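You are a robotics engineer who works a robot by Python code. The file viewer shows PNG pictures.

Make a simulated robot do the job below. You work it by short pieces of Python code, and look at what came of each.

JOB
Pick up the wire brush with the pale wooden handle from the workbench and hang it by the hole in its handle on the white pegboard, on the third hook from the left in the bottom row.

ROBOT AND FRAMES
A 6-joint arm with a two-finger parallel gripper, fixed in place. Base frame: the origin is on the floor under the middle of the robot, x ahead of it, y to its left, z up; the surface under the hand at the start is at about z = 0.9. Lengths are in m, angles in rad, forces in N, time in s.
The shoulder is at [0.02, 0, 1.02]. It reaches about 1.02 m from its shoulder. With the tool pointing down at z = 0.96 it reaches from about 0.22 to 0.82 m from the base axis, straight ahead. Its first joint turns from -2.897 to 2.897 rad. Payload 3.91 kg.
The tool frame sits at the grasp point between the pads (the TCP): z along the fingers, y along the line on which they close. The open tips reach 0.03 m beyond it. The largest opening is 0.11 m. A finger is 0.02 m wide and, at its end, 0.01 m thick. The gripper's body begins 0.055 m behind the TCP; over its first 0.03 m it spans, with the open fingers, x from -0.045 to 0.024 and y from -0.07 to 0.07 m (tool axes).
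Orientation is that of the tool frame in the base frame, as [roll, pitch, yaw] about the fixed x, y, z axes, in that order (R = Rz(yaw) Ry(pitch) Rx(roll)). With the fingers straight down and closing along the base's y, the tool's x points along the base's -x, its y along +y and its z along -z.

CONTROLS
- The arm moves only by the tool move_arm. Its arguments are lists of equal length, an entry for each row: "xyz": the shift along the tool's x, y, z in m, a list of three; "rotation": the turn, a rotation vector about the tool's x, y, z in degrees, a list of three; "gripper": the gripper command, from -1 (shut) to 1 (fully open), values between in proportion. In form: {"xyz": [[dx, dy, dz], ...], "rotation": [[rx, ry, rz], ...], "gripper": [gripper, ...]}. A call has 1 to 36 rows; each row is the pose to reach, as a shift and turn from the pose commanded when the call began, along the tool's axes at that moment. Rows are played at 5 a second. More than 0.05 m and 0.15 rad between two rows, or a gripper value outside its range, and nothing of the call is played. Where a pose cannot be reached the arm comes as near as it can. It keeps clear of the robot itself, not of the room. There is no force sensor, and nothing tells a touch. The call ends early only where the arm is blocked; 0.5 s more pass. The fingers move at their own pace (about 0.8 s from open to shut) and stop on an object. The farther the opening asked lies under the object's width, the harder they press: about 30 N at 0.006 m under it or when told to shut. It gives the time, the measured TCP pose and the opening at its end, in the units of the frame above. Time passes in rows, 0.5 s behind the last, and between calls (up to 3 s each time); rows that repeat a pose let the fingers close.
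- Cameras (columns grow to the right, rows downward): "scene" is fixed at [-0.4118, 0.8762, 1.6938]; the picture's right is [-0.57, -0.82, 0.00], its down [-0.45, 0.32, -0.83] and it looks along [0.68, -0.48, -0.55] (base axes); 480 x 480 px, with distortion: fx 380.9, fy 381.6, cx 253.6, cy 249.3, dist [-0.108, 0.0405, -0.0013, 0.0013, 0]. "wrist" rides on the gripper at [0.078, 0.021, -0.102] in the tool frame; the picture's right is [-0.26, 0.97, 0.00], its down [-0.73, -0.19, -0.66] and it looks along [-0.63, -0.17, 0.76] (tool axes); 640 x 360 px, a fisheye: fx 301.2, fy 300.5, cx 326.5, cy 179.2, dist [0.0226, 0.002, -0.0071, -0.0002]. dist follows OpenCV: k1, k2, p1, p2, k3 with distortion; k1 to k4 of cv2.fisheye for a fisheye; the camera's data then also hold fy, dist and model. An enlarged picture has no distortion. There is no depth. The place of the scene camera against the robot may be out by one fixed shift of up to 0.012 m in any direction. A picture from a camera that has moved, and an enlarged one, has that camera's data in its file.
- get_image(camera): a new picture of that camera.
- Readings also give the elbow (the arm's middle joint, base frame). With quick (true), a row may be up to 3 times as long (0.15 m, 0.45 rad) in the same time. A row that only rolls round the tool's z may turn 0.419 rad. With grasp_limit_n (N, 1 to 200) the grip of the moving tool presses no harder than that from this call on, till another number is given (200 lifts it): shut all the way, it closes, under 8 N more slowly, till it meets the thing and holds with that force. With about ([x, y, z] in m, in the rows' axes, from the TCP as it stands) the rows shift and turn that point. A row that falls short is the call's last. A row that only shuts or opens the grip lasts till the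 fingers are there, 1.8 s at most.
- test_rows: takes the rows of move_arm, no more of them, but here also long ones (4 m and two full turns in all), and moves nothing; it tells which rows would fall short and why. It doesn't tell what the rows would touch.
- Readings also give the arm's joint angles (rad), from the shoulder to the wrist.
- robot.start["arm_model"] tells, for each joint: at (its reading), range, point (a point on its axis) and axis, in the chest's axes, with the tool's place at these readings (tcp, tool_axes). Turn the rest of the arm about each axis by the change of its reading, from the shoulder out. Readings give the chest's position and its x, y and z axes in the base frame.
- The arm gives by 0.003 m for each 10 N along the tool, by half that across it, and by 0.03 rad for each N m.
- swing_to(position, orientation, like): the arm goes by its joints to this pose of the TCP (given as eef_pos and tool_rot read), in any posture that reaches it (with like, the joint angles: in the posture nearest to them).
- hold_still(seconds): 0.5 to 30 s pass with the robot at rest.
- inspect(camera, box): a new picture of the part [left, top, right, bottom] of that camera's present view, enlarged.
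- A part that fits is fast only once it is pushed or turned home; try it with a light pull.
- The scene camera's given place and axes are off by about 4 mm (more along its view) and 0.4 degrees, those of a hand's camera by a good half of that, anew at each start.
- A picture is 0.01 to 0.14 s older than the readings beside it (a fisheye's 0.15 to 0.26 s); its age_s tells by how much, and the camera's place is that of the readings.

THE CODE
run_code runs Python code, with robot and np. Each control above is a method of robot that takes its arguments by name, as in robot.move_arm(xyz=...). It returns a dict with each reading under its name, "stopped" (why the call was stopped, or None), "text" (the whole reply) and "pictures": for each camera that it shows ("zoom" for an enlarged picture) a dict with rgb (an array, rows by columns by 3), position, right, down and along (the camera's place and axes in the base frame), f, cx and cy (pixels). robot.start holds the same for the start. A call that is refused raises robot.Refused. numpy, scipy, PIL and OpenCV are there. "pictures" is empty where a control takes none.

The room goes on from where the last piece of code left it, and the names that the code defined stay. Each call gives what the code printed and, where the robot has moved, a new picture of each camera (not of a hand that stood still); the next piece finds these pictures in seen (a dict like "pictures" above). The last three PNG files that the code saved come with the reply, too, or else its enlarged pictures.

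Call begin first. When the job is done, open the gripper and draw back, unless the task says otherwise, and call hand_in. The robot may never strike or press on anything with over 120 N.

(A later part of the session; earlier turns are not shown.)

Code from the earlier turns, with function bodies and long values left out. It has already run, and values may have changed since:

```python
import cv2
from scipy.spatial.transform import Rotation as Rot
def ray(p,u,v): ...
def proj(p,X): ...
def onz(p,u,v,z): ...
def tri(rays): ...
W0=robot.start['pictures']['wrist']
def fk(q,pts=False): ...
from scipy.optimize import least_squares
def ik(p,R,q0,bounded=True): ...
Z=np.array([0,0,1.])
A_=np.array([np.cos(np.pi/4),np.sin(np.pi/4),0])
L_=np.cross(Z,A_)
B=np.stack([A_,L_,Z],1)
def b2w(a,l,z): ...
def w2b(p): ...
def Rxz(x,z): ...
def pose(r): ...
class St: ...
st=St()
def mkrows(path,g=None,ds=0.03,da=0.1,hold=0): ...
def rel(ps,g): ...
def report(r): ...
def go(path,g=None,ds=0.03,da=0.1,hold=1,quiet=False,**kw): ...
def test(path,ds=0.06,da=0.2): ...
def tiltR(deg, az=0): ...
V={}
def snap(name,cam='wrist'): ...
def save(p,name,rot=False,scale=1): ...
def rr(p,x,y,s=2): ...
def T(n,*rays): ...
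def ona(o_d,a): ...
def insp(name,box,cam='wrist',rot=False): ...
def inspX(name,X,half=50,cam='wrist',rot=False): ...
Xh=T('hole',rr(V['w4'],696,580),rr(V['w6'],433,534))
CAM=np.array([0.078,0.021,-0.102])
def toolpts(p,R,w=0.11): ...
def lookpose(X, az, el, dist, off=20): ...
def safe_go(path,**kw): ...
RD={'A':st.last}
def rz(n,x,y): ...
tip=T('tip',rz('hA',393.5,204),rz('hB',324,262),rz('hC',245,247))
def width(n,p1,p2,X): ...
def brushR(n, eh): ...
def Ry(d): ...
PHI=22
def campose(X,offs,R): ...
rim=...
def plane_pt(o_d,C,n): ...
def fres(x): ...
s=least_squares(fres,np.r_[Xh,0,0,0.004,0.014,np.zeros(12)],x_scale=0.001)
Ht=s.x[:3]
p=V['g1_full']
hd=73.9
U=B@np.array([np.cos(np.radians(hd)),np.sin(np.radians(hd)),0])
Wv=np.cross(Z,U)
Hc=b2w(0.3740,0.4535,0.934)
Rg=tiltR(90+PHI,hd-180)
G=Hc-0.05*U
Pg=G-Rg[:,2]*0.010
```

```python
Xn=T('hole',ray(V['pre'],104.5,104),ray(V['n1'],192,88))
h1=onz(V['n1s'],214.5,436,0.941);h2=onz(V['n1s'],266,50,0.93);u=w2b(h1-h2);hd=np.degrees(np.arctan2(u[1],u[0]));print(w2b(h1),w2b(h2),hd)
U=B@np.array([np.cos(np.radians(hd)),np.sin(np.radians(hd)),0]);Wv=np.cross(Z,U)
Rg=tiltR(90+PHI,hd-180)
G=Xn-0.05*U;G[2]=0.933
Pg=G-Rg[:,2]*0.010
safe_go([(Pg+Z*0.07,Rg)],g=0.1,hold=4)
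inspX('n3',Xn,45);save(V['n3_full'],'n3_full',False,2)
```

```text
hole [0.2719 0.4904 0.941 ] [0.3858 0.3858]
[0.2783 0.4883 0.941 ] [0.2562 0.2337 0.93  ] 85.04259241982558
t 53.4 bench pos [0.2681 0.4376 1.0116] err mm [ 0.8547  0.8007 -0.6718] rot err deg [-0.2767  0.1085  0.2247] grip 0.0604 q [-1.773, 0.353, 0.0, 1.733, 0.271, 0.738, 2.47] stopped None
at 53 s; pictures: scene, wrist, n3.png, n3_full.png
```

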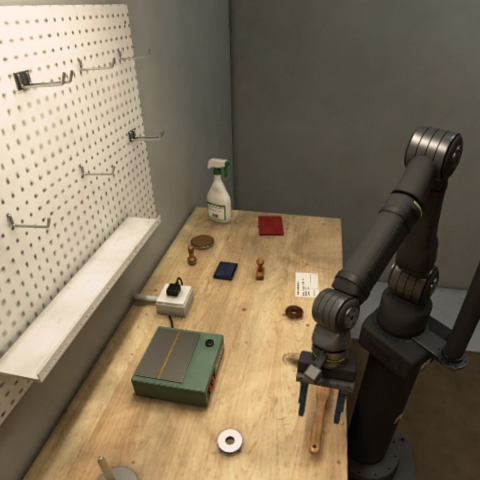

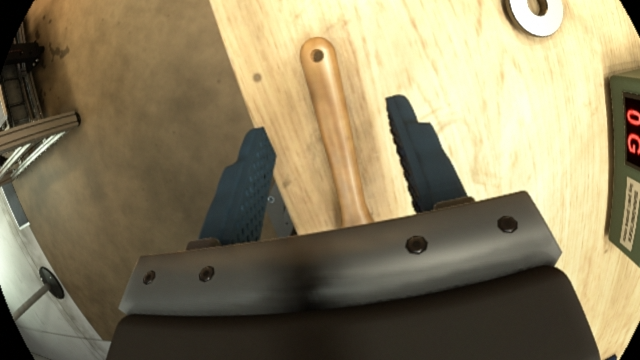

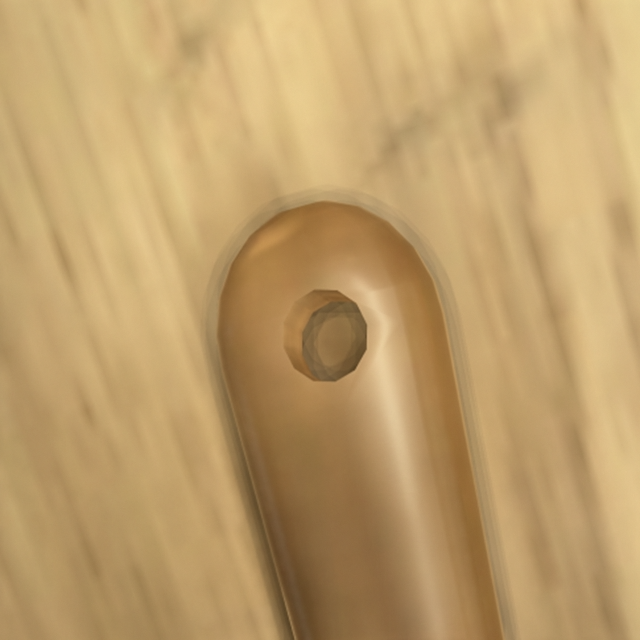

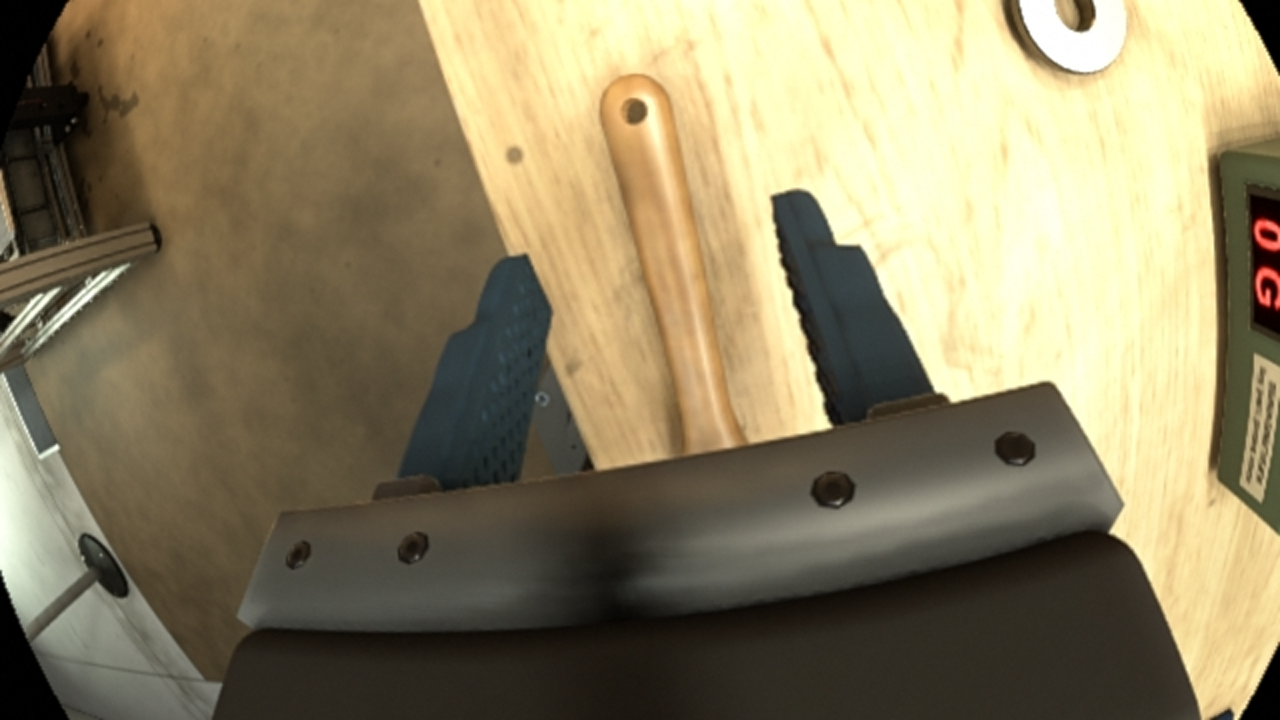

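```python
p=V['n3_full']
print('hole',w2b(onz(V['n3'],326,335,0.941)))
for l_,r_ in [((301,58),(337,52)),((312,100),(346,96)),((328,155),(356,150)),((342,222),(371,217))]:
    a_=onz(p,*l_,0.932);b_=onz(p,*r_,0.932);print('s',((a_+b_)/2-Xn)@U,'width',abs((a_-b_)@Wv),'centre off',((a_+b_)/2-Xn)@Wv)
safe_go([(Pg+Z*0.035,Rg)],ds=0.01,hold=2)
snap('n4');save(V['n4'],'n4',False,2)
```

```text
hole [0.2723 0.4912 0.941 ]
s 0.0019530763211601846 width 0.02396481205252951 centre off -0.000522774933647512
s -0.02765468406270723 width 0.02274426973225389 centre off -7.618669933088456e-05
s -0.0663096006025987 width 0.019771353415244917 centre off 1.748596114254073e-05
s -0.11915574175826411 width 0.022207190725109044 centre off 0.0007897736774964796
t 54.8 bench pos [0.2674 0.4355 0.9768] err mm [ 0.1476 -1.3206 -0.4718] rot err deg [-0.2767  0.1085  0.2247] grip 0.0604 q [-1.773, 0.401, 0.0, 1.772, 0.3, 0.654, 2.433] stopped None
at 55 s; pictures: scene, wrist, n4.png
```

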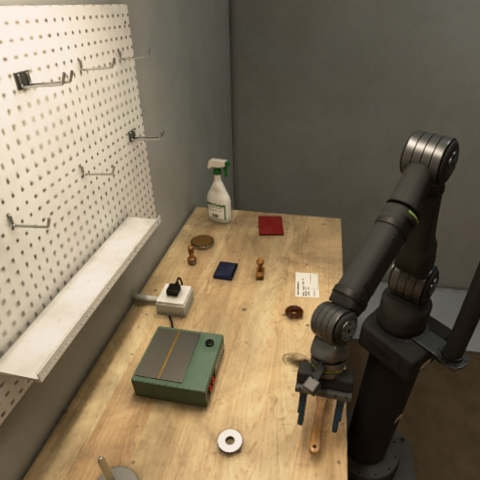

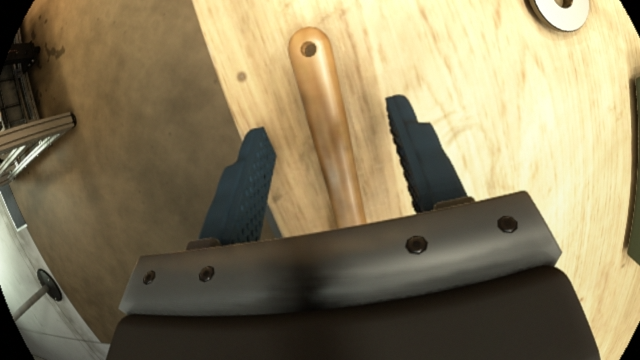

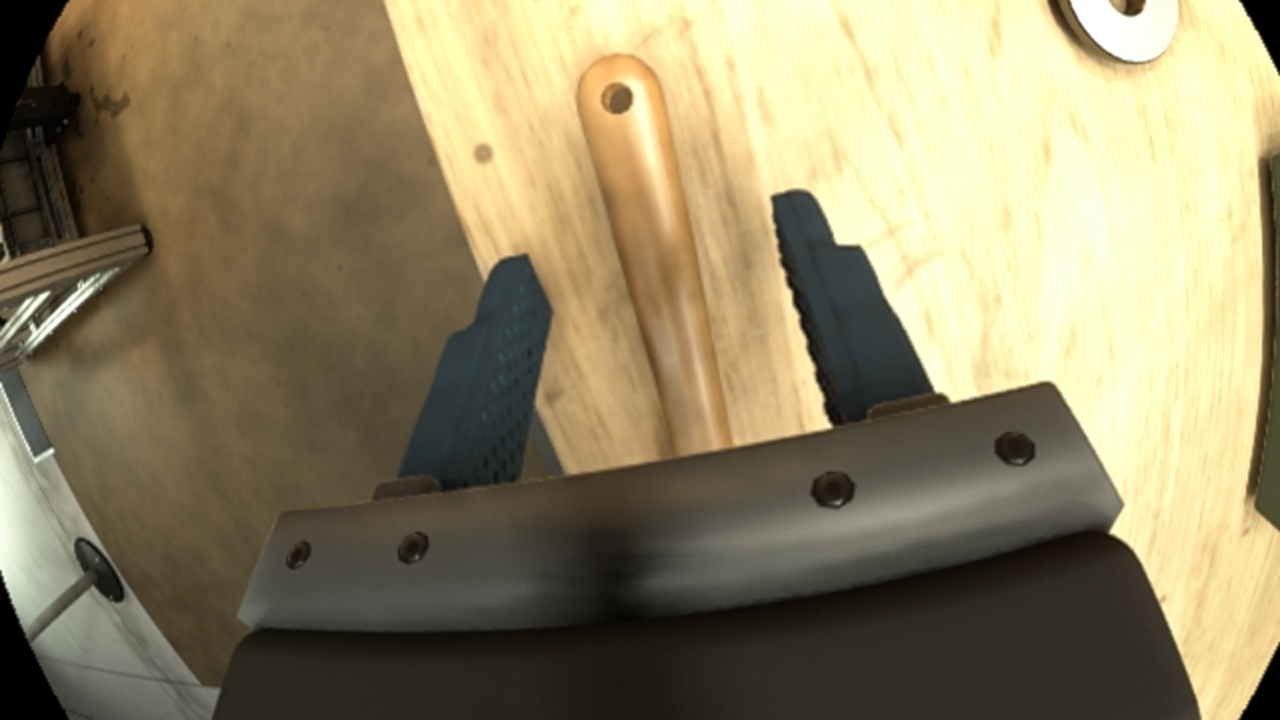

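```python
safe_go([(Pg,Rg)],ds=0.01,hold=2)
go([(Pg,Rg)],g=2*0.034/0.11-1,hold=4);RD['pre']=st.last
snap('pre');save(V['pre'],'pre',False,2)
insp('pre_z',[240,0,420,180])
```

```text
t 56.1 bench pos [0.268  0.4371 0.9414] err mm [ 0.784   0.3057 -0.8718] rot err deg [-0.2767  0.1085  0.2247] grip 0.0604 q [-1.772, 0.461, 0.0, 1.798, 0.339, 0.574, 2.384] stopped None
t 57.7 bench pos [0.2679 0.4371 0.9414] err mm [ 0.7133  0.235  -0.8718] rot err deg [-0.2767  0.1085  0.2247] grip 0.0332 q [-1.772, 0.461, 0.0, 1.798, 0.339, 0.574, 2.384] stopped None
at 58 s; pictures: scene, wrist, pre.png, pre_z.png
```

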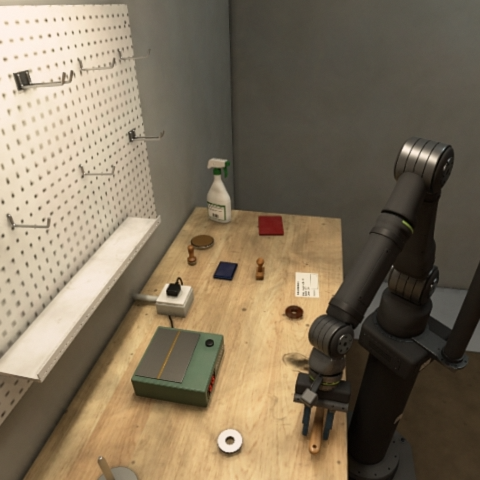

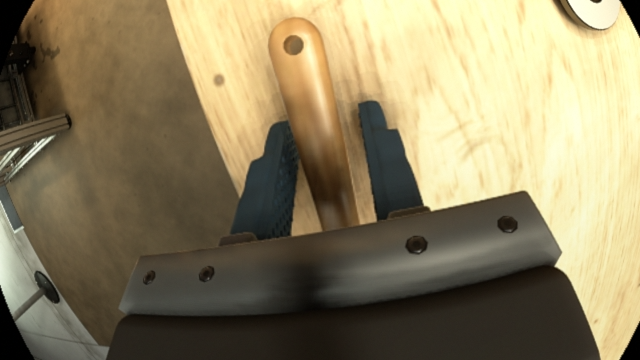

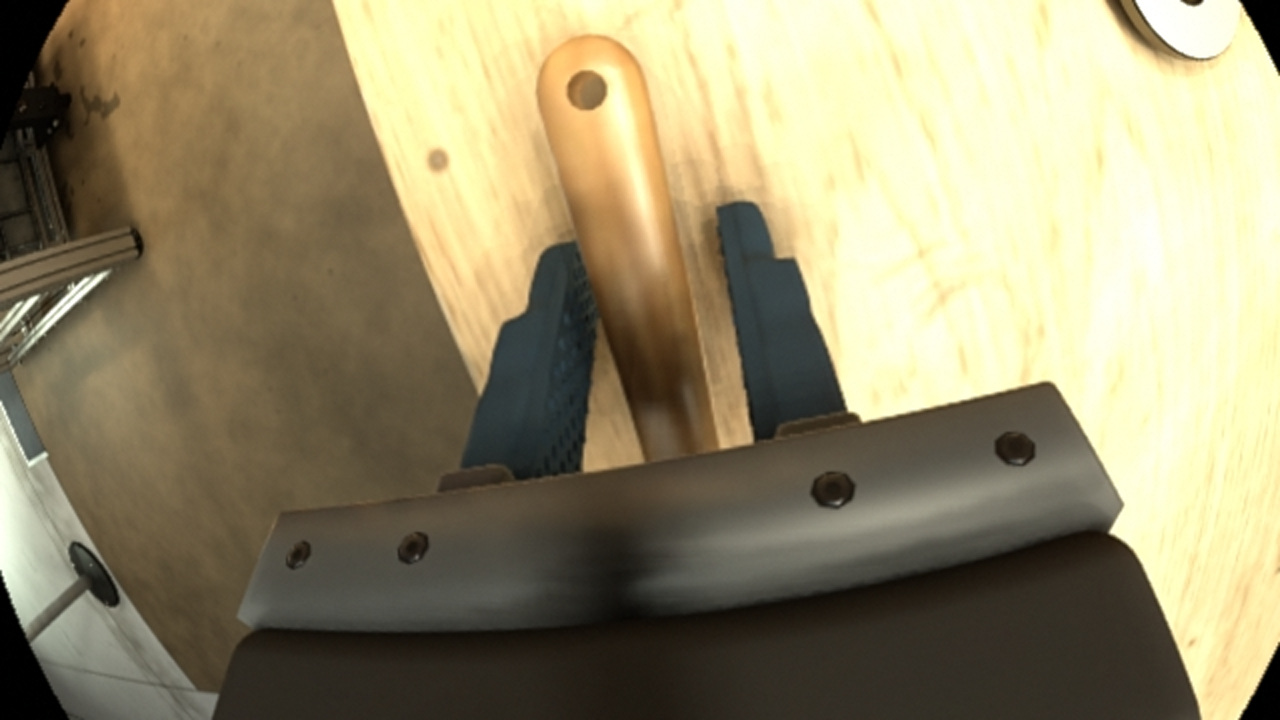

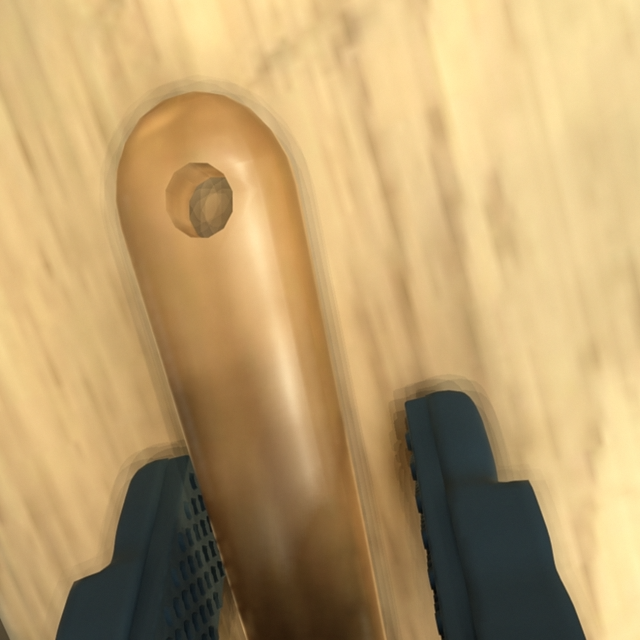

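```python
RC=np.array(W0['right']),np.array(W0['down']),np.array(W0['along'])
R00=np.diag([-1.,1,-1])
CR,CD,CA=[R00.T@v for v in RC]
CR=np.array([-0.2567,0.9665,0.0]);CA=np.array([-0.6339,-0.1684,0.7549]);CA-=CR*(CA@CR);CA/=np.linalg.norm(CA);CD=np.cross(CA,CR)
def intool(p):
    q=dict(p);q['position']=CAM.copy();q['right']=CR;q['down']=CD;q['along']=CA;return q
print(CR,CD,CA)
for k,pts in {'n4':[(263,127.5),(386,98),(276,156)],'w5':[(220,139),(435,88),(236,165),(436.5,122)],'pre_z':[(406,401)]}.items():
    for uv in pts: print(k,onz(intool(V[k]),*uv,0.03))
q=intool(V['pre_z'])
for uv,z in [((199.5,200),0.0222),((198,470),0.015),((354,450),0.015),((246,638),0.011),((385,630),0.011)]: print(onz(q,*uv,z))
```

```text
[-0.2567  0.9665  0.    ] [-0.7296 -0.1938 -0.6559] [-0.6339 -0.1684  0.7549]
n4 [ 0.0098 -0.031   0.03  ]
n4 [0.0102 0.0328 0.03  ]
n4 [-0.0094 -0.0309  0.03  ]
w5 [ 0.0099 -0.0568  0.03  ]
w5 [0.0105 0.0577 0.03  ]
w5 [-0.0091 -0.0558  0.03  ]
w5 [-0.0093  0.0572  0.03  ]
pre_z [0.0104 0.0191 0.03  ]
[ 0.0483 -0.001   0.0222]
[ 0.0151 -0.0121  0.015 ]
[0.0125 0.0107 0.015 ]
[-0.0145 -0.0138  0.011 ]
[-0.0186  0.0085  0.011 ]
at 58 s; pictures: none, as the robot has not moved
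```

```python
Pg2=Pg-Rg[:,1]*0.002
go([(Pg2,Rg)],hold=2)
go([(Pg2,Rg)],g=-1,hold=6,grasp_limit_n=7)
go([(Pg2,Rg)],g=-1,hold=5,grasp_limit_n=200)
insp('c0',[250,0,340,90])
safe_go([(Pg2+Z*0.02,Rg)],ds=0.004,hold=3)
insp('c1',[250,0,340,90])
insp('c1s',[265,345,375,455],cam='scene')
```

```text
t 58.4 bench pos [0.2664 0.4374 0.9432] err mm [1.2209 0.4157 0.9282] rot err deg [-0.2767  0.1085  0.2247] grip 0.0332 q [-1.777, 0.459, 0.0, 1.799, 0.335, 0.572, 2.391] stopped None
t 61.2 bench pos [0.2664 0.4374 0.9432] err mm [1.2209 0.4157 0.9282] rot err deg [-0.2767  0.1085  0.2247] grip 0.0215 q [-1.777, 0.459, 0.0, 1.799, 0.337, 0.572, 2.391] stopped None
t 62.5 bench pos [0.2664 0.4374 0.9433] err mm [1.2209 0.4157 1.0282] rot err deg [-0.2103  0.2099  0.0956] grip 0.0209 q [-1.777, 0.459, 0.0, 1.799, 0.335, 0.572, 2.393] stopped None
t 64.2 bench pos [0.2665 0.4378 0.9609] err mm [ 1.2916  0.7693 -1.3718] rot err deg [0.0043 0.0312 0.1461] grip 0.0209 q [-1.775, 0.426, 0.0, 1.787, 0.319, 0.613, 2.412] stopped None
at 64 s; pictures: scene, wrist, c0.png, c1.png, c1s.png
```

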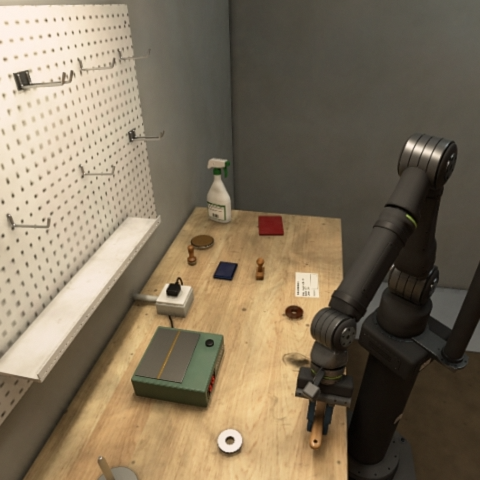

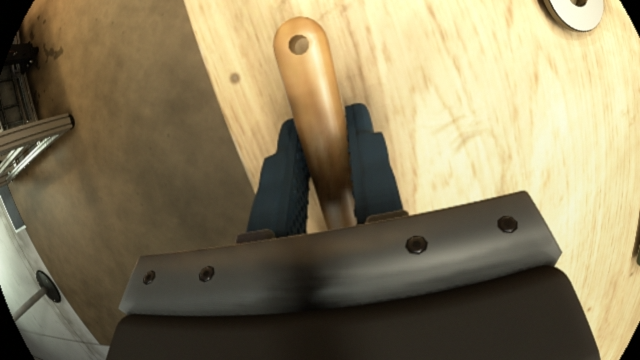

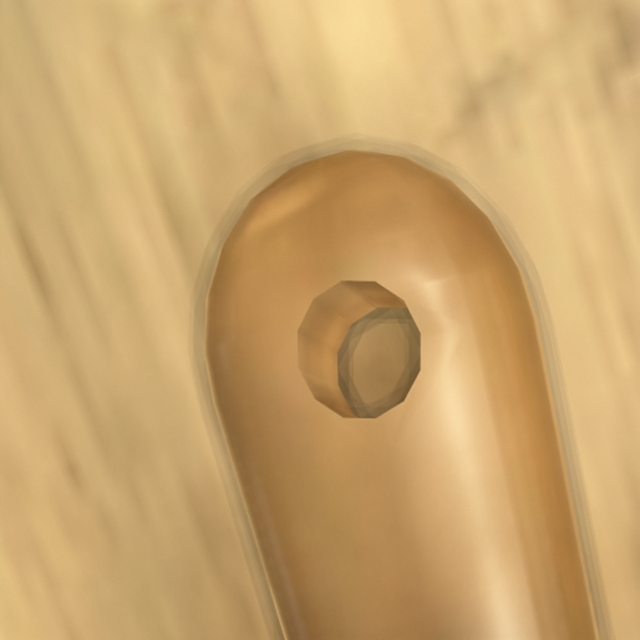

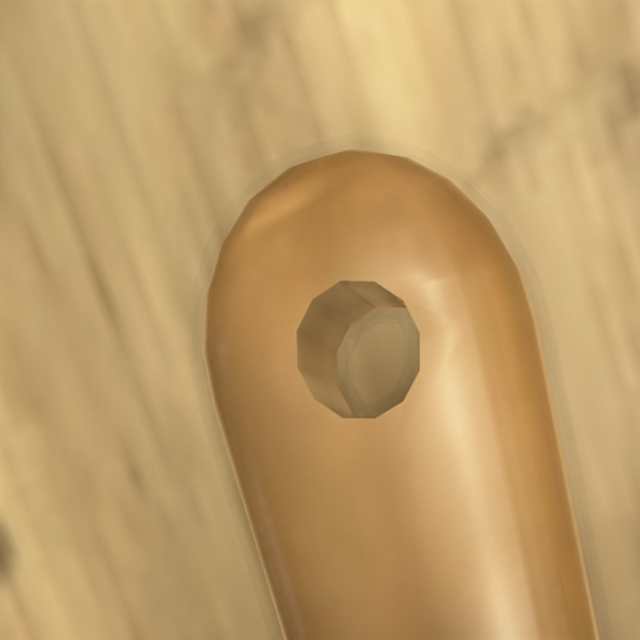

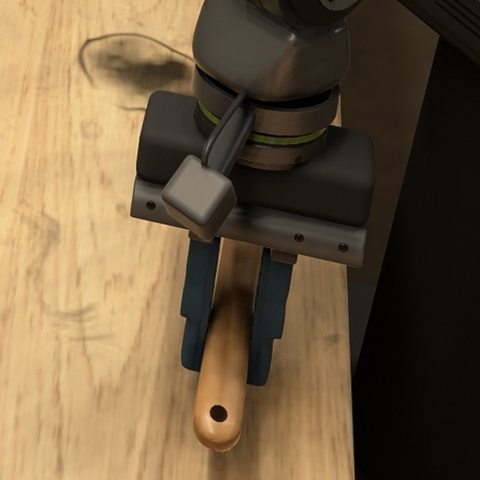

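```python
Pm=b2w(0.42,0.36,1.17)
safe_go([(Pg2+Z*0.15,Rg),(Pm,tiltR(90,-95)),(Pm,tiltR(90,-45)),(Pm,tiltR(90,0))],ds=0.02,da=0.1,hold=3)
RD['prof']=st.last
insp('c2',[250,0,340,90])
inspX('prof',Pm+A_*0.07+Z*0.02,75,cam='scene')
```

```text
t 72.1 bench pos [0.4212 0.3608 1.1703] err mm [1.1528 0.7659 0.3   ] rot err deg [0.034  0.     0.0111] grip 0.0208 q [-1.531, 0.443, 0.0, 1.147, -0.002, 1.552, 0.745] stopped None
at 72 s; pictures: scene, wrist, c2.png, prof.png
```

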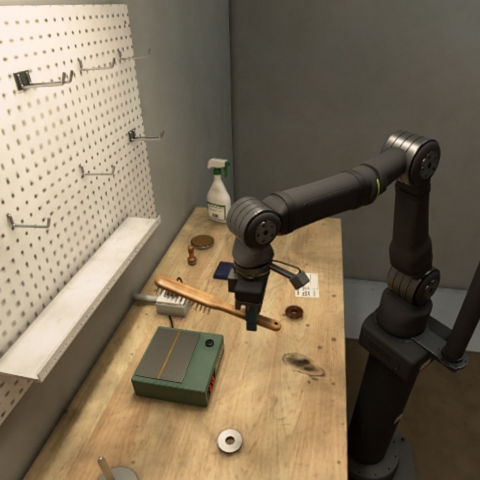

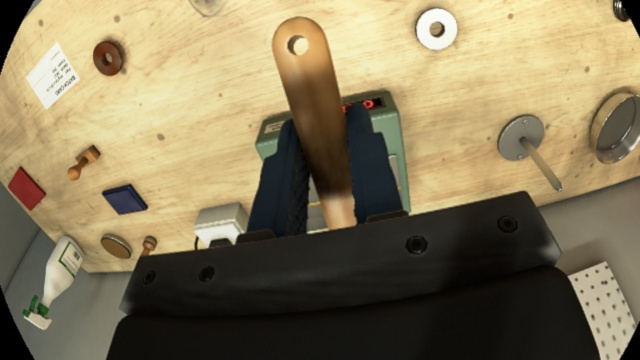

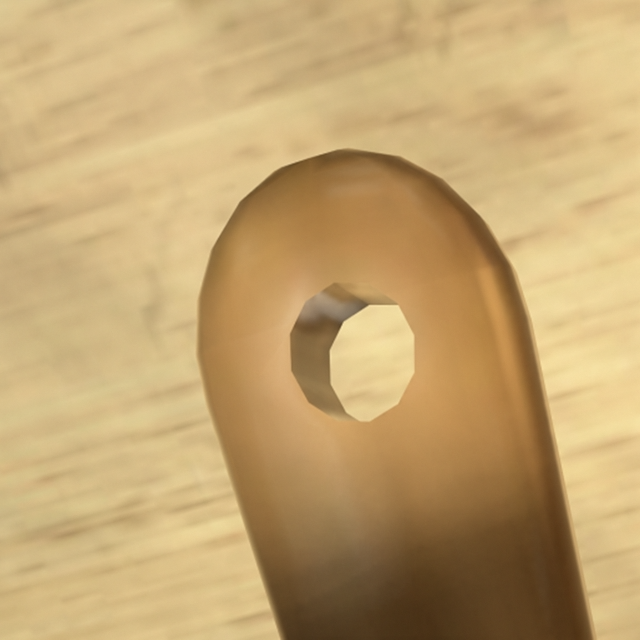

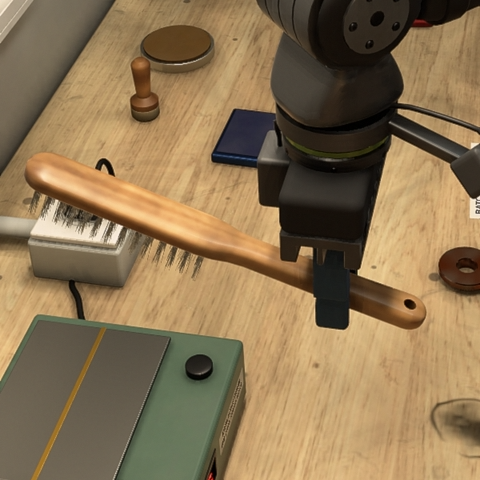

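```python
def fithole(p,tp,bt,r=0.00436,t=0.0137,zprior=None,sz=0.0005):
    q=intool(p)
    def f(x):
        n=Rot.from_rotvec([x[3],x[4],0]).apply([np.sin(np.radians(PHI)),0,-np.cos(np.radians(PHI))]);res=[]
        for pts,CC in ((tp,x[:3]),(bt,x[:3]-n*t)):
            for uv in pts: res.append((np.linalg.norm(plane_pt(ray(q,*uv),CC,n)-CC)-r)/0.00006)
        if zprior is not None: res.append((x[2]-zprior)/sz)
        return res
    s=least_squares(f,[0.048,0,0.022,0,0],x_scale=0.001);x=s.x
    n=Rot.from_rotvec([x[3],x[4],0]).apply([np.sin(np.radians(PHI)),0,-np.cos(np.radians(PHI))])
    print('top',x[:3],'n',n,'tilts',np.degrees(x[3:5]),'rms',np.std(s.fun));return x[:3],n
fithole(V['c1'],[(342,281),(374,281),(403,301),(419,333),(419,370),(403,401),(375,418),(342,417),(314,397),(297,364),(298,327),(314,296)],[(378,308),(351,322),(338,351),(338,385),(353,412)])
fithole(V['c2'],[(397,301),(414,333),(414,371),(397,405),(367,421),(334,417),(306,394),(291,359),(293,322),(312,294)],[(366,305),(342,321),(330,351),(331,385),(346,412)])
ht=np.array([0.0464,0,0.0287])
def hookR(beta):
    b=np.radians(beta);n=B@[-np.cos(b),0,np.sin(b)];eh=B@[-np.sin(b),0,-np.cos(b)]
    return brushR(n,eh)@Ry(PHI)
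TD=B@np.array([-np.cos(np.radians(65)),0,np.sin(np.radians(65))])
R65=hookR(65)
Hs=tip+TD*0.025-A_*0.06
Pm2=b2w(0.45,0.33,1.22)
safe_go([(Pm,tiltR(90,60)),(Pm,tiltR(90,120)),(Pm2,tiltR(90,180)),(b2w(0.53,0.25,1.34),tiltR(120,180)),(Hs-R65@ht,R65)],ds=0.02,hold=3)
insp('c3',[250,0,340,90])
```

```text
top [0.0484 0.0015 0.02  ] n [ 0.3666 -0.0038 -0.9304] tilts [-0.2349  0.4966] rms 0.7100018005089533
top [0.0486 0.0013 0.0192] n [ 0.3463  0.008  -0.9381] tilts [0.4928 1.7407] rms 0.8721816977514765
t 82.8 bench pos [0.6218 0.2193 1.4082] err mm [1.1798 1.5399 0.7856] rot err deg [-0.219   0.0737  0.3159] grip 0.0208 q [-1.257, 0.4, 0.0, 0.768, -0.358, 1.232, -2.691] stopped None
at 83 s; pictures: scene, wrist, c3.png
```

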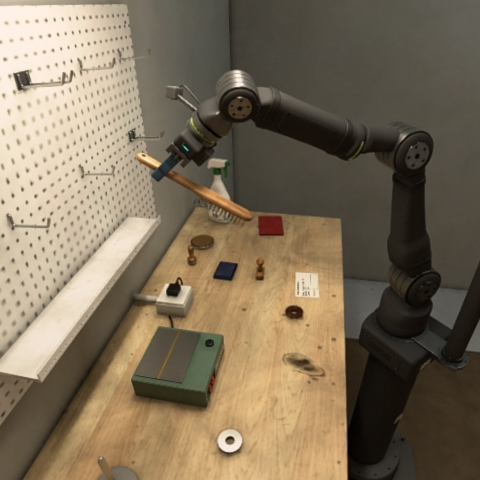

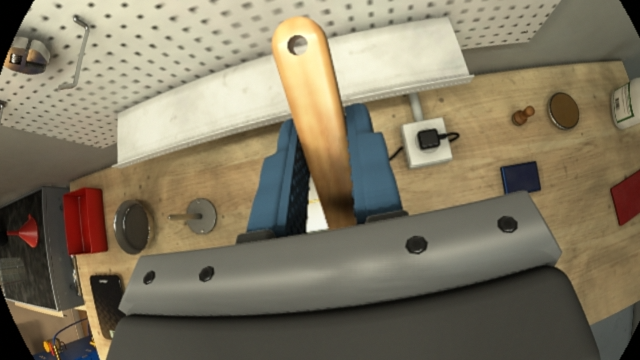

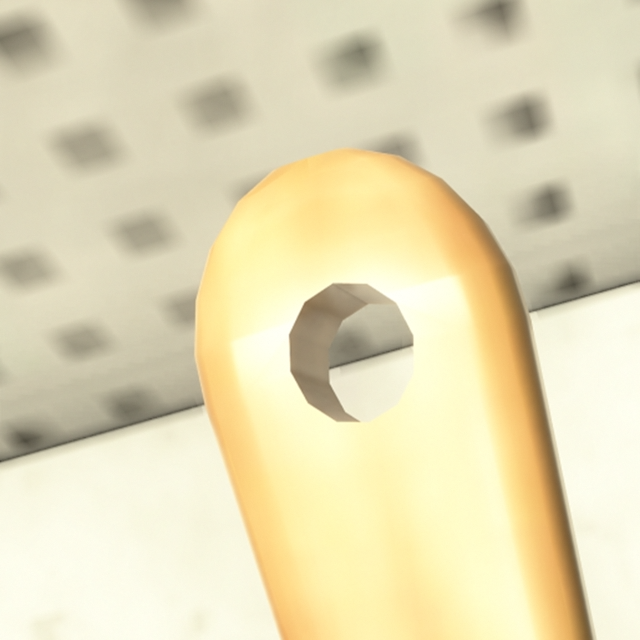

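```python
nT=np.array([0.346,0.004,-0.938]);nT/=np.linalg.norm(nT)
topT=np.array([0.0485,0.0013,0.0205]);TH=0.0137
ht=topT-nT*TH/2
RbT=Rxz([1,0,0],-nT)   # hole frame in tool
def hookR(beta):
    b=np.radians(beta);n=B@[-np.cos(b),0,np.sin(b)];eh=B@[-np.sin(b),0,-np.cos(b)]
    return brushR(n,eh)@RbT.T
def hp(H,beta):
    R=hookR(beta);return H-R@ht,R
for nm,dl in (('t1',0.030),('t2',-0.026)):
    safe_go([hp(tip+TD*0.027+L_*dl,65)],ds=0.01,hold=4);RD[nm]=st.last
    inspX(nm,tip,45)
inspX('t2s',tip,40,cam='scene')
```

```text
t 85.2 bench pos [0.6819 0.2497 1.4085] err mm [ 1.0898  0.5581 -1.2833] rot err deg [ 0.0272 -0.1309  0.1191] grip 0.0208 q [-1.255, 0.639, 0.0, 0.394, -0.337, 1.388, -2.735] stopped None
t 87.2 bench pos [0.6825 0.1952 1.4114] err mm [1.7262 2.0401 1.6167] rot err deg [ 0.0272 -0.1309  0.1191] grip 0.0208 q [-1.168, 0.555, 0.0, 0.527, -0.281, 1.318, -2.794] stopped None
at 87 s; pictures: scene, wrist, t1.png, t2.png, t2s.png
```

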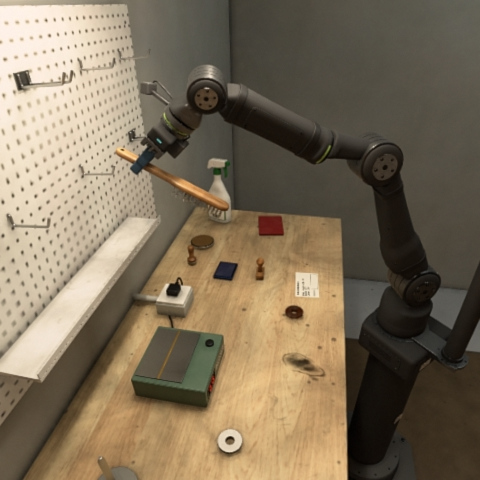

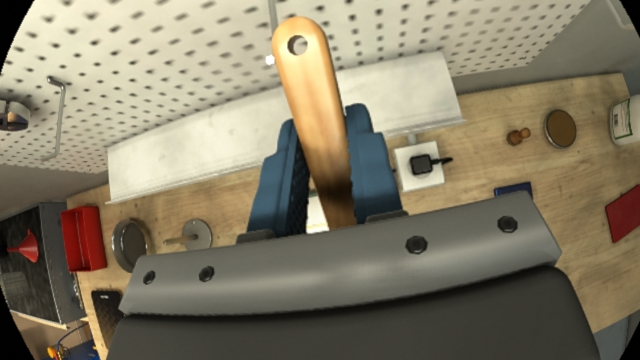

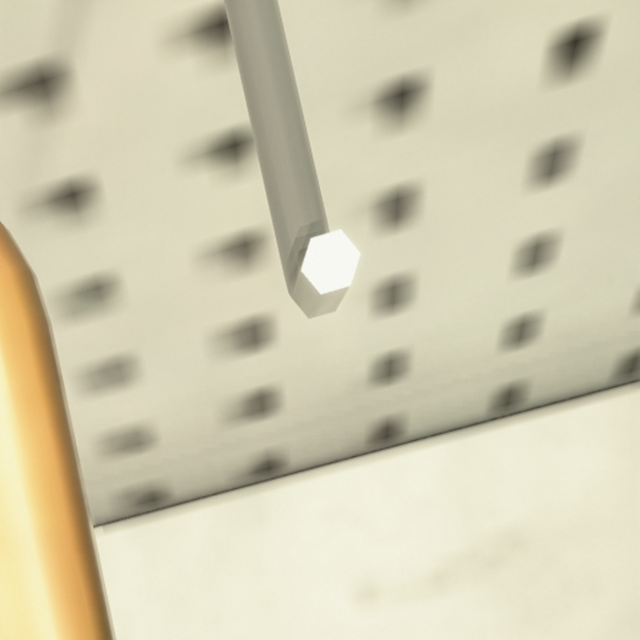

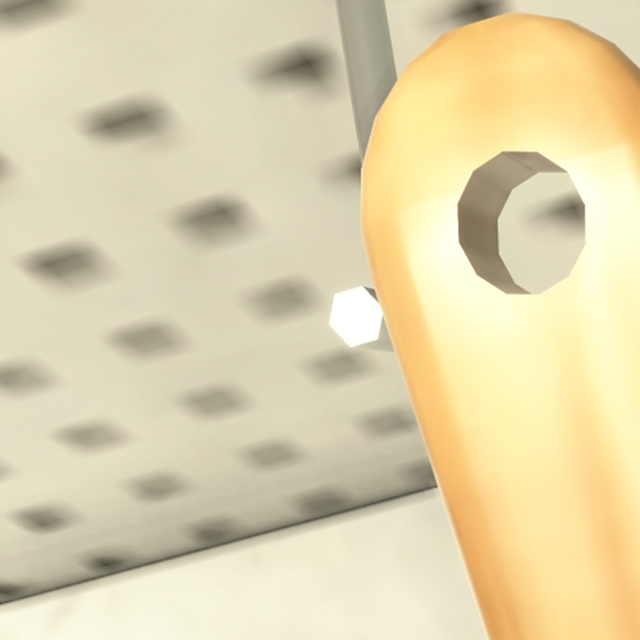

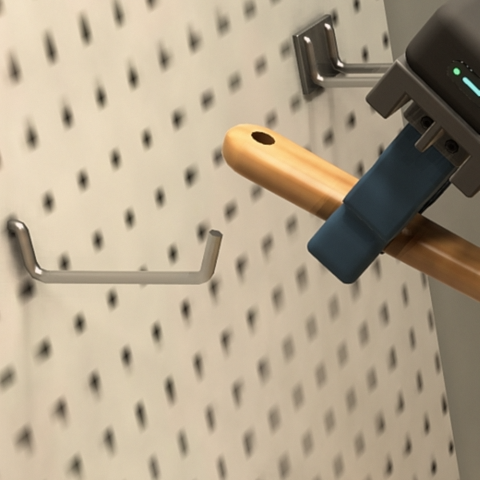

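```python
def atpose(p,P,R):
    q=dict(p);q['position']=P+R@CAM;q['right']=R@CR;q['down']=R@CD;q['along']=R@CA;return q
CP={'t1':hp(tip+TD*0.027+L_*0.030,65),'t2':hp(tip+TD*0.027-L_*0.026,65)}
px={'t1':(330.5,261.5),'t2':(356,316.5)}
T('as given',*[ray(V[k],*px[k]) for k in px])
tipC=T('commanded',*[ray(atpose(V[k],*CP[k]),*px[k]) for k in px])
T('fk',*[ray(atpose(V[k],*fk(RD[k]['joint angles'])),*px[k]) for k in px])
T('eef',*[ray(atpose(V[k],*pose(RD[k])),*px[k]) for k in px])
print(w2b(tip))
# scene: tip and hole top in same picture
p=V['t2s'];P,R=CP['t2']
print(proj(p,tip),proj(p,tipC),proj(p,P+R@topT),'seen (217,233) (263,138)',p['f'])
for n,(u,v) in dict(tip=(217,233),bend=(205,277),root=(38,275)).items():
    o,d=ray(p,u,v);print(n,w2b(o+d*((0.218-o@L_)/(d@L_))))
o,d=ray(p,263,138);print('hole top',w2b(o+d*((0.192-o@L_)/(d@L_))),w2b(P+R@topT))
```

```text
as given [0.7436 0.2152 1.4022] [0.6487 0.6487]
commanded [0.744  0.2134 1.3998] [0.3753 0.3753]
fk [0.7431 0.2146 1.4034] [0.2165 0.2165]
eef [0.7431 0.2146 1.4041] [0.6059 0.6059]
[0.7438 0.2177 1.3991]
[[242.1117 243.3595]] [[246.6916 237.3757]] [[294.8405 141.1104]] seen (217,233) (263,138) 2149.1
tip [0.7528 0.218  1.4026]
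bend [0.7616 0.218  1.3848]
root [0.8308 0.218  1.3806]
hole top [0.7419 0.192  1.4303] [0.7295 0.1917 1.4298]
at 87 s; pictures: none, as the robot has not moved
```

```python
from scipy.optimize import minimize
BT,BS,LT=64.5,3.2,19.7
t2=np.array([-np.cos(np.radians(BT)),np.sin(np.radians(BT))]);s2=np.array([np.cos(np.radians(BS)),-np.sin(np.radians(BS))])
def wire(rho):
    ang=np.radians(BT-BS);k=rho*np.tan(ang/2)
    bis=(t2+s2)/np.linalg.norm(t2+s2);c=bis*rho/np.cos(ang/2)
    a0=t2*k-c
    arc=[c+Rot.from_rotvec([0,0,a]).apply([*a0,0])[:2] for a in np.linspace(0,ang,20)]
    return np.array([t2*x for x in np.arange(LT,k,-0.1)]+arc+[s2*x for x in np.arange(k,60,0.1)])
def clear(W,c,beta,R=4.3,t=13.7,r=2.375):
    b=np.radians(beta);n=np.array([-np.cos(b),np.sin(b)]);e=np.array([-np.sin(b),-np.cos(b)])
    u=(W-c)@n;v=(W-c)@e
    du=np.abs(u)-t/2;out=[]
    for dv in (R-v, np.maximum(v+R,-v-13.)):
        d=np.where((du>0)&(dv>0),np.hypot(du,dv),np.maximum(du,dv));out.append(d.min()-r)
    return min(out)
Wm=wire(2.0);PATH=[]
chord=(t2-s2)/np.linalg.norm(t2-s2);bis=(t2+s2)/np.linalg.norm(t2+s2)
x=np.array([0.,BT])
for s_ in np.arange(11,-11.1,-1.0):
    base=chord*s_+bis*abs(s_)*np.tan(np.radians((BT-BS)/2))
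    r_=minimize(lambda x:-clear(Wm,base+bis*x[0],x[1]),x,method='Nelder-Mead',options=dict(xatol=1e-3,fatol=1e-4,initial_simplex=[x,x+[0.5,0],x+[0,-4]]))
    x=r_.x;c=base+bis*x[0];PATH.append((s_,c[0],c[1],x[1],-r_.fun))
    b=np.radians(x[1]);n=np.array([-np.cos(b),np.sin(b)]);e=np.array([-np.sin(b),-np.cos(b)])
    # gap between bristle tips and shelf lip
    lip=np.array([727.5-752,1200-1381.5]);gap=-(lip-c)@n-34
    print(np.array(PATH[-1]),'bristle gap mm',round(gap,1))
PATH=np.array(PATH)
```

```text
[11.     -5.5046 11.5407 64.5     1.925 ] bristle gap mm 132.1
[10.     -5.0042 10.4915 64.5     1.925 ] bristle gap mm 130.9
[ 9.     -4.5038  9.4424 64.5     1.925 ] bristle gap mm 129.7
[ 8.     -4.0033  8.3933 64.1439  1.8823] bristle gap mm 127.9
[ 7.     -3.5014  7.3464 60.0441  1.3818] bristle gap mm 119.1
[ 6.     -2.9462  6.3789 56.0793  0.9626] bristle gap mm 109.9
[ 5.     -2.3404  5.4868 52.2265  0.6204] bristle gap mm 100.2
[ 4.     -1.6893  4.6623 48.4598  0.3472] bristle gap mm 90.2
[ 3.     -0.9959  3.901  44.7518  0.1386] bristle gap mm 79.8
[ 2.     -0.2617  3.2003 41.095  -0.0084] bristle gap mm 69.1
[ 1.      0.5113  2.5576 37.4648 -0.0955] bristle gap mm 58.1
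[ 0.      1.323   1.9725 33.8496 -0.1246] bristle gap mm 46.8
[-1.      2.1723  1.4435 30.2345 -0.0954] bristle gap mm 35.1
[-2.      3.0602  0.9722 26.6058 -0.0084] bristle gap mm 23.1
[-3.      3.9872  0.5589 22.9466  0.1387] bristle gap mm 10.7
[-4.      4.9547  0.2062 19.2408  0.3472] bristle gap mm -1.9
[-5.      5.9646 -0.0833 15.4733  0.6204] bristle gap mm -15.0
[-6.      7.0198 -0.3054 11.6199  0.9626] bristle gap mm -28.4
[-7.      8.1255 -0.452   7.6573  1.3818] bristle gap mm -42.2
[-8.      9.2847 -0.519   3.5564  1.8824] bristle gap mm -56.5
[-9.     10.4452 -0.584   3.2003  1.9249] bristle gap mm -58.8
[-10.      11.6058  -0.6488   3.1997   1.9249] bristle gap mm -60.0
[-11.      12.7663  -0.7138   3.2      1.9249] bristle gap mm -61.1
at 87 s; pictures: none, as the robot has not moved
```

```python
TD=B@np.array([t2[0],0,t2[1]])
bendC=tipC-TD*LT/1000
def pth(s_):
    if s_>11: c=t2*(12.786+(s_-11));be=BT
    else:
        c=np.array([np.interp(-s_,-PATH[:,0],PATH[:,i]) for i in (1,2)]);be=np.interp(-s_,-PATH[:,0],PATH[:,3])
    return bendC+B@np.array([c[0],0,c[1]])/1000,be
OFF=-0.030*L_
def record(nm):
    RD[nm]=st.last;CP[nm]=(st.p.copy(),st.R.copy())
    V[nm+'w']=robot.inspect(camera='wrist',box=[210,0,330,120])['pictures']['zoom']
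    V[nm+'s']=robot.inspect(camera='scene',box=[78,140,158,220])['pictures']['zoom']
    im=np.hstack([V[nm+'w']['rgb'],cv2.resize(V[nm+'s']['rgb'],(640,640),interpolation=cv2.INTER_CUBIC)])
    save(im,nm)
H,be=pth(8)
safe_go([hp(tipC+TD*0.027+OFF,BT)],ds=0.004,hold=1,quiet=True)
safe_go([hp(H+OFF,be)],ds=0.004,hold=4);record('r8')
for s0,s1,nm in [(8,3,'r3'),(3,-2,'rm2')]:
    safe_go([hp(pth(s_)[0]+OFF,pth(s_)[1]) for s_ in np.arange(s0-0.5,s1-0.01,-0.5)],ds=0.004,hold=4);record(nm)
```

```text
t 91.1 bench pos [0.699  0.1882 1.3766] err mm [1.9264 3.4485 0.8016] rot err deg [0.1062 0.1522 0.1446] grip 0.0208 q [-1.147, 0.543, 0.0, 0.641, -0.279, 1.203, -2.782] stopped None
t 94.0 bench pos [0.7091 0.1871 1.3551] err mm [1.2056 2.3172 0.0279] rot err deg [-0.1047  0.235   0.4393] grip 0.0208 q [-1.162, 0.429, 0.0, 1.002, -0.562, 0.679, -2.525] stopped None
t 96.9 bench pos [0.7246 0.1866 1.34  ] err mm [ 0.8703  1.8222 -0.0877] rot err deg [-0.0406  0.0467  0.3044] grip 0.0208 q [-1.162, 0.429, 0.0, 1.196, -1.41, 0.38, -1.702] stopped None
at 97 s; pictures: scene, wrist, r8.png, r3.png, rm2.png
```

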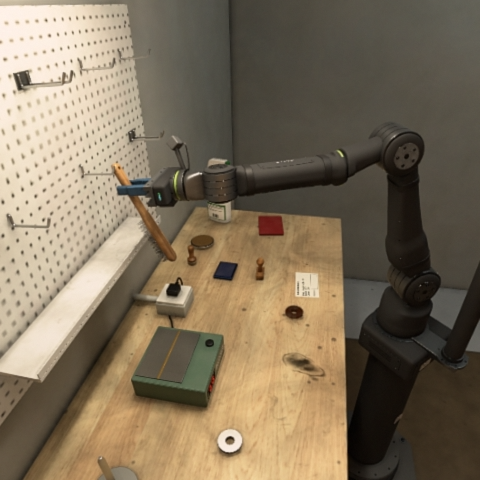

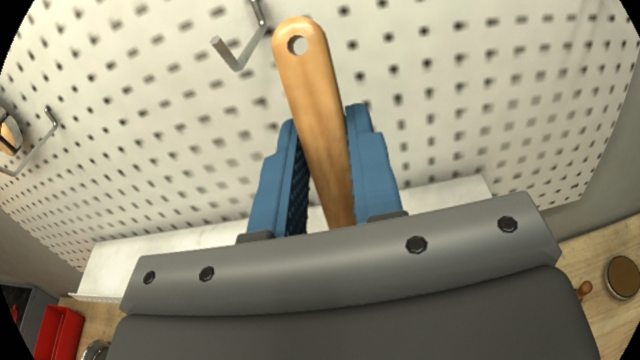

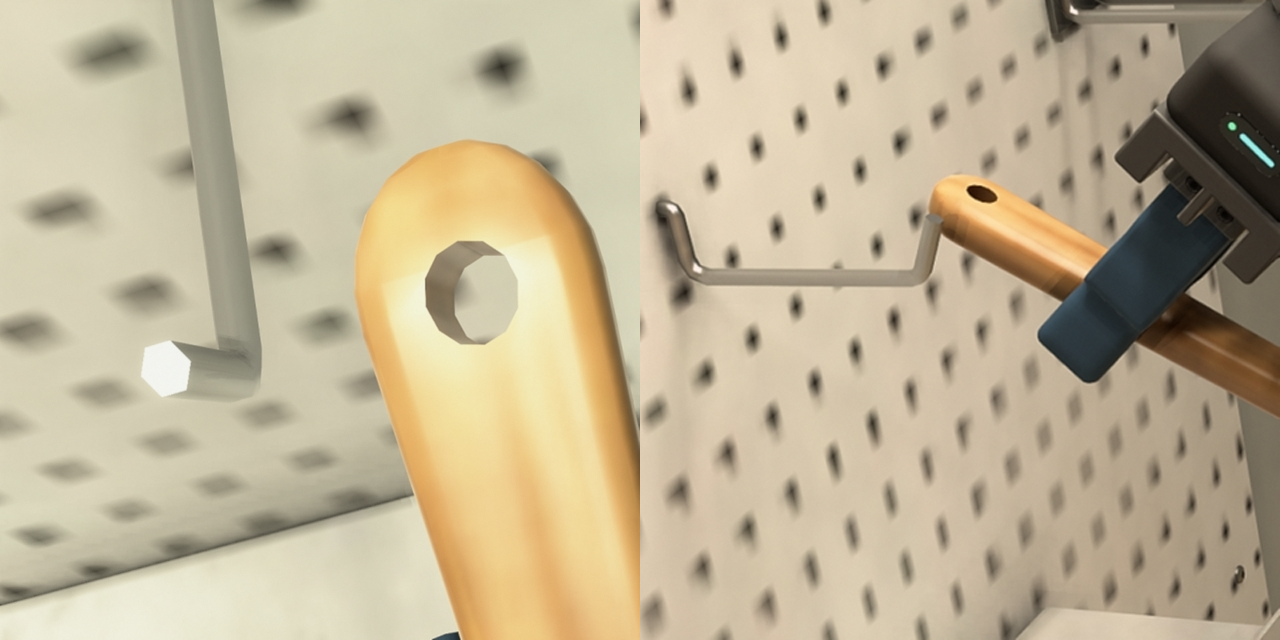

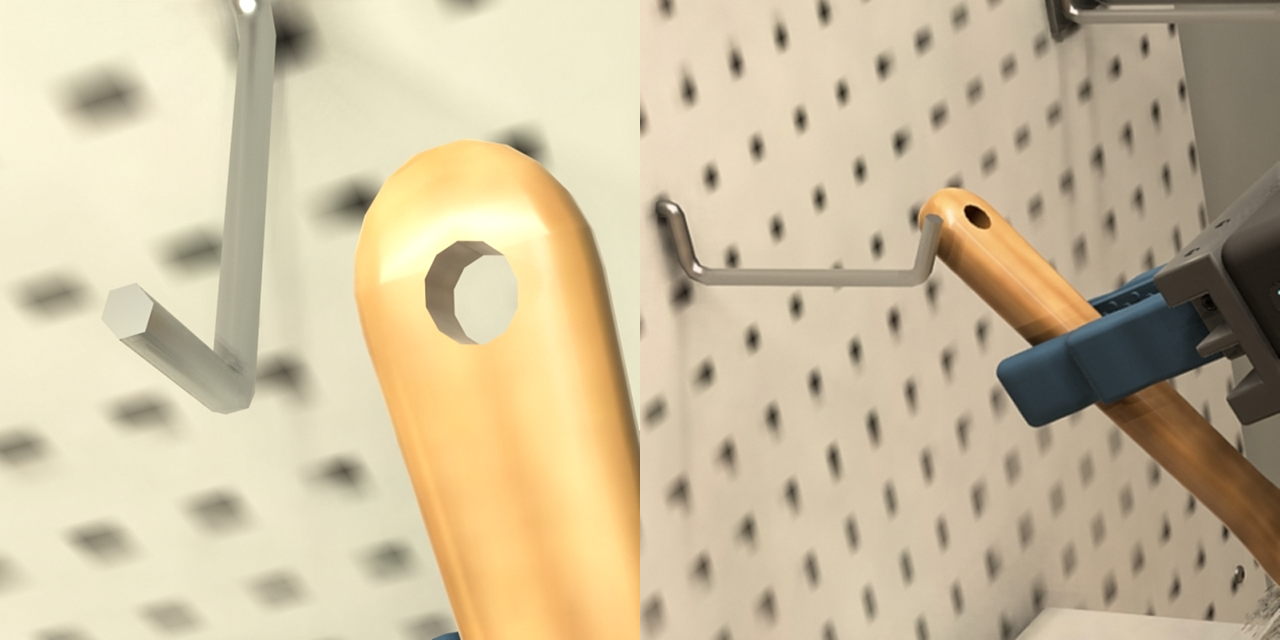

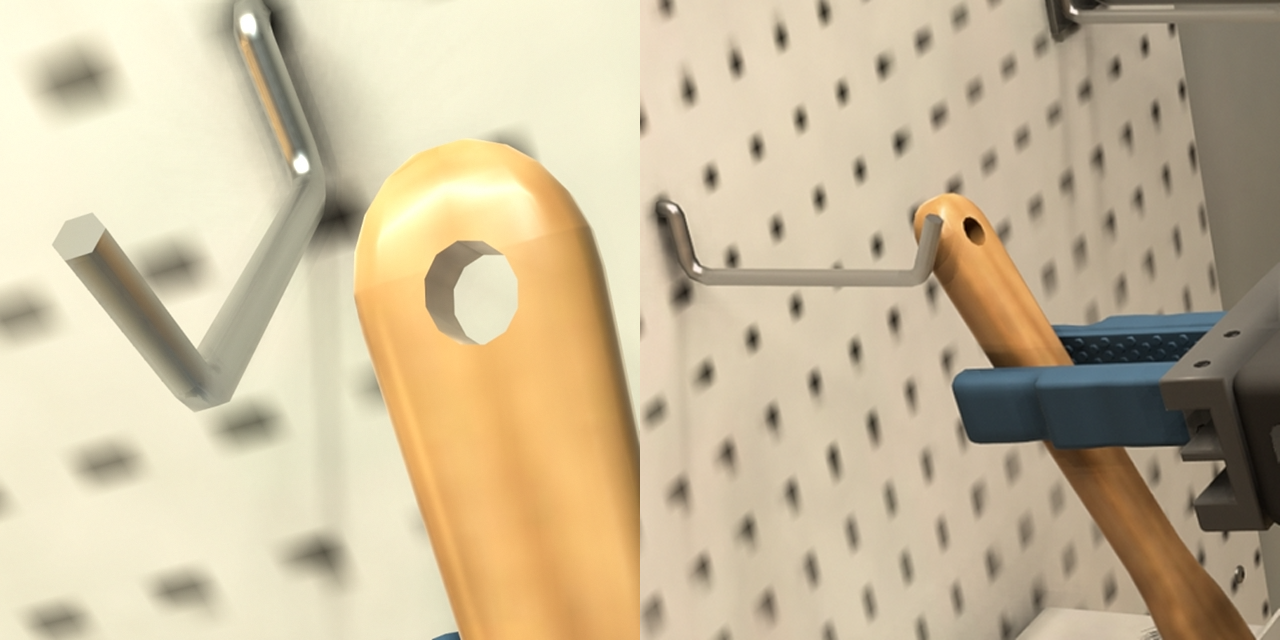

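```python
def spx(u,v): return ((u-640+0.5)*0.75-0.5,(v+0.5)*0.75-0.5)
STIP=(934,217)
def solve(nm,wtip,shole,verbose=True,top=None):
    P,R=CP[nm];ps=V[nm+'s'];top=topT if top is None else top
    o,dt=ray(ps,*spx(*STIP));ts=o+dt*((tipC-o)@dt)   # tip as the scene camera places it
    def f(d):
        res=[]
        if wtip is not None:
            o,r=ray(atpose(V[nm+'w'],P+d,R),*wtip);res+=list(np.cross(tipC-o,r)/0.0001)
        if shole is not None:
            o,r=ray(ps,*spx(*shole));res+=list(np.cross(P+d+R@top-tipC+ts-o,r)/0.0003)
        return np.r_[res,d/0.01]
    s=least_squares(f,np.zeros(3),x_scale=0.001)
    if verbose: print(nm,'offset mm (a,l,z)',w2b(s.x)*1e3,'resid',round(np.linalg.norm(s.fun),2),'| eef',w2b(pose(RD[nm])[0]-P)*1e3,'fk',w2b(fk(RD[nm]['joint angles'])[0]-P)*1e3)
    return s.x
for nm,w,s_ in [('r8',(166.5,368.5),(981.5,194)),('r3',(128.5,311),(977,217)),('rm2',(79.5,236.5),(974.5,231))]:
    solve(nm,w,s_)
```

```text
r8 offset mm (a,l,z) [ 0.1951  1.0058 -0.8516] resid 0.92 | eef [1.9264 3.4485 0.8016] fk [ 0.4919  3.2287 -0.1294]
r3 offset mm (a,l,z) [ 1.4545  1.7985 -1.5565] resid 1.36 | eef [1.2056 2.3172 0.0279] fk [ 1.8844  2.3427 -0.2941]
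rm2 offset mm (a,l,z) [ 0.8958  0.7098 -1.3645] resid 2.08 | eef [ 0.8703  1.8222 -0.0877] fk [1.2719 1.3617 0.2613]
at 97 s; pictures: none, as the robot has not moved
```

```python
COR=B@np.array([-0.3,-1.0,0.9])/1000
safe_go([hp(pth(s_)[0]+OFF,pth(s_)[1]) for s_ in np.arange(-1,8.01,1)]+[hp(tipC+TD*0.022+OFF,BT),hp(tipC+TD*0.022+COR,BT)],ds=0.005,hold=1,quiet=True)
Hn=tipC+TD*(0.004+TH/2)
safe_go([hp(Hn+COR,BT)],ds=0.002,hold=4)
def record(nm,Hnom=None,be=None):
    RD[nm]=st.last;CP[nm]=(st.p.copy(),st.R.copy()) if Hnom is None else hp(Hnom,be)
    V[nm+'w']=robot.inspect(camera='wrist',box=[255,0,345,90])['pictures']['zoom']
    V[nm+'s']=robot.inspect(camera='scene',box=[78,140,158,220])['pictures']['zoom']
    w=V[nm+'w']['rgb'].copy()
    q=atpose(V[nm+'w'],*CP[nm])
    for X in (tipC,):
        u,v=proj(q,X)[0];cv2.drawMarker(w,(int(round(u)),int(round(v))),(255,0,0),cv2.MARKER_CROSS,9,1);print('tip wanted at',round(u,1),round(v,1))
    im=np.hstack([w,cv2.resize(V[nm+'s']['rgb'],(640,640),interpolation=cv2.INTER_CUBIC)])
    save(im,nm)
record('a1',Hn,BT)
```

```text
t 104.0 bench pos [0.6884 0.2145 1.3963] err mm [0.7875 0.6822 0.1013] rot err deg [-0.212  -0.2046  0.1592] grip 0.0208 q [-1.197, 0.576, 0.0, 0.536, -0.309, 1.286, -2.761] stopped None
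tip wanted at 363.1 364.9
at 104 s; pictures: scene, wrist, a1.png
```

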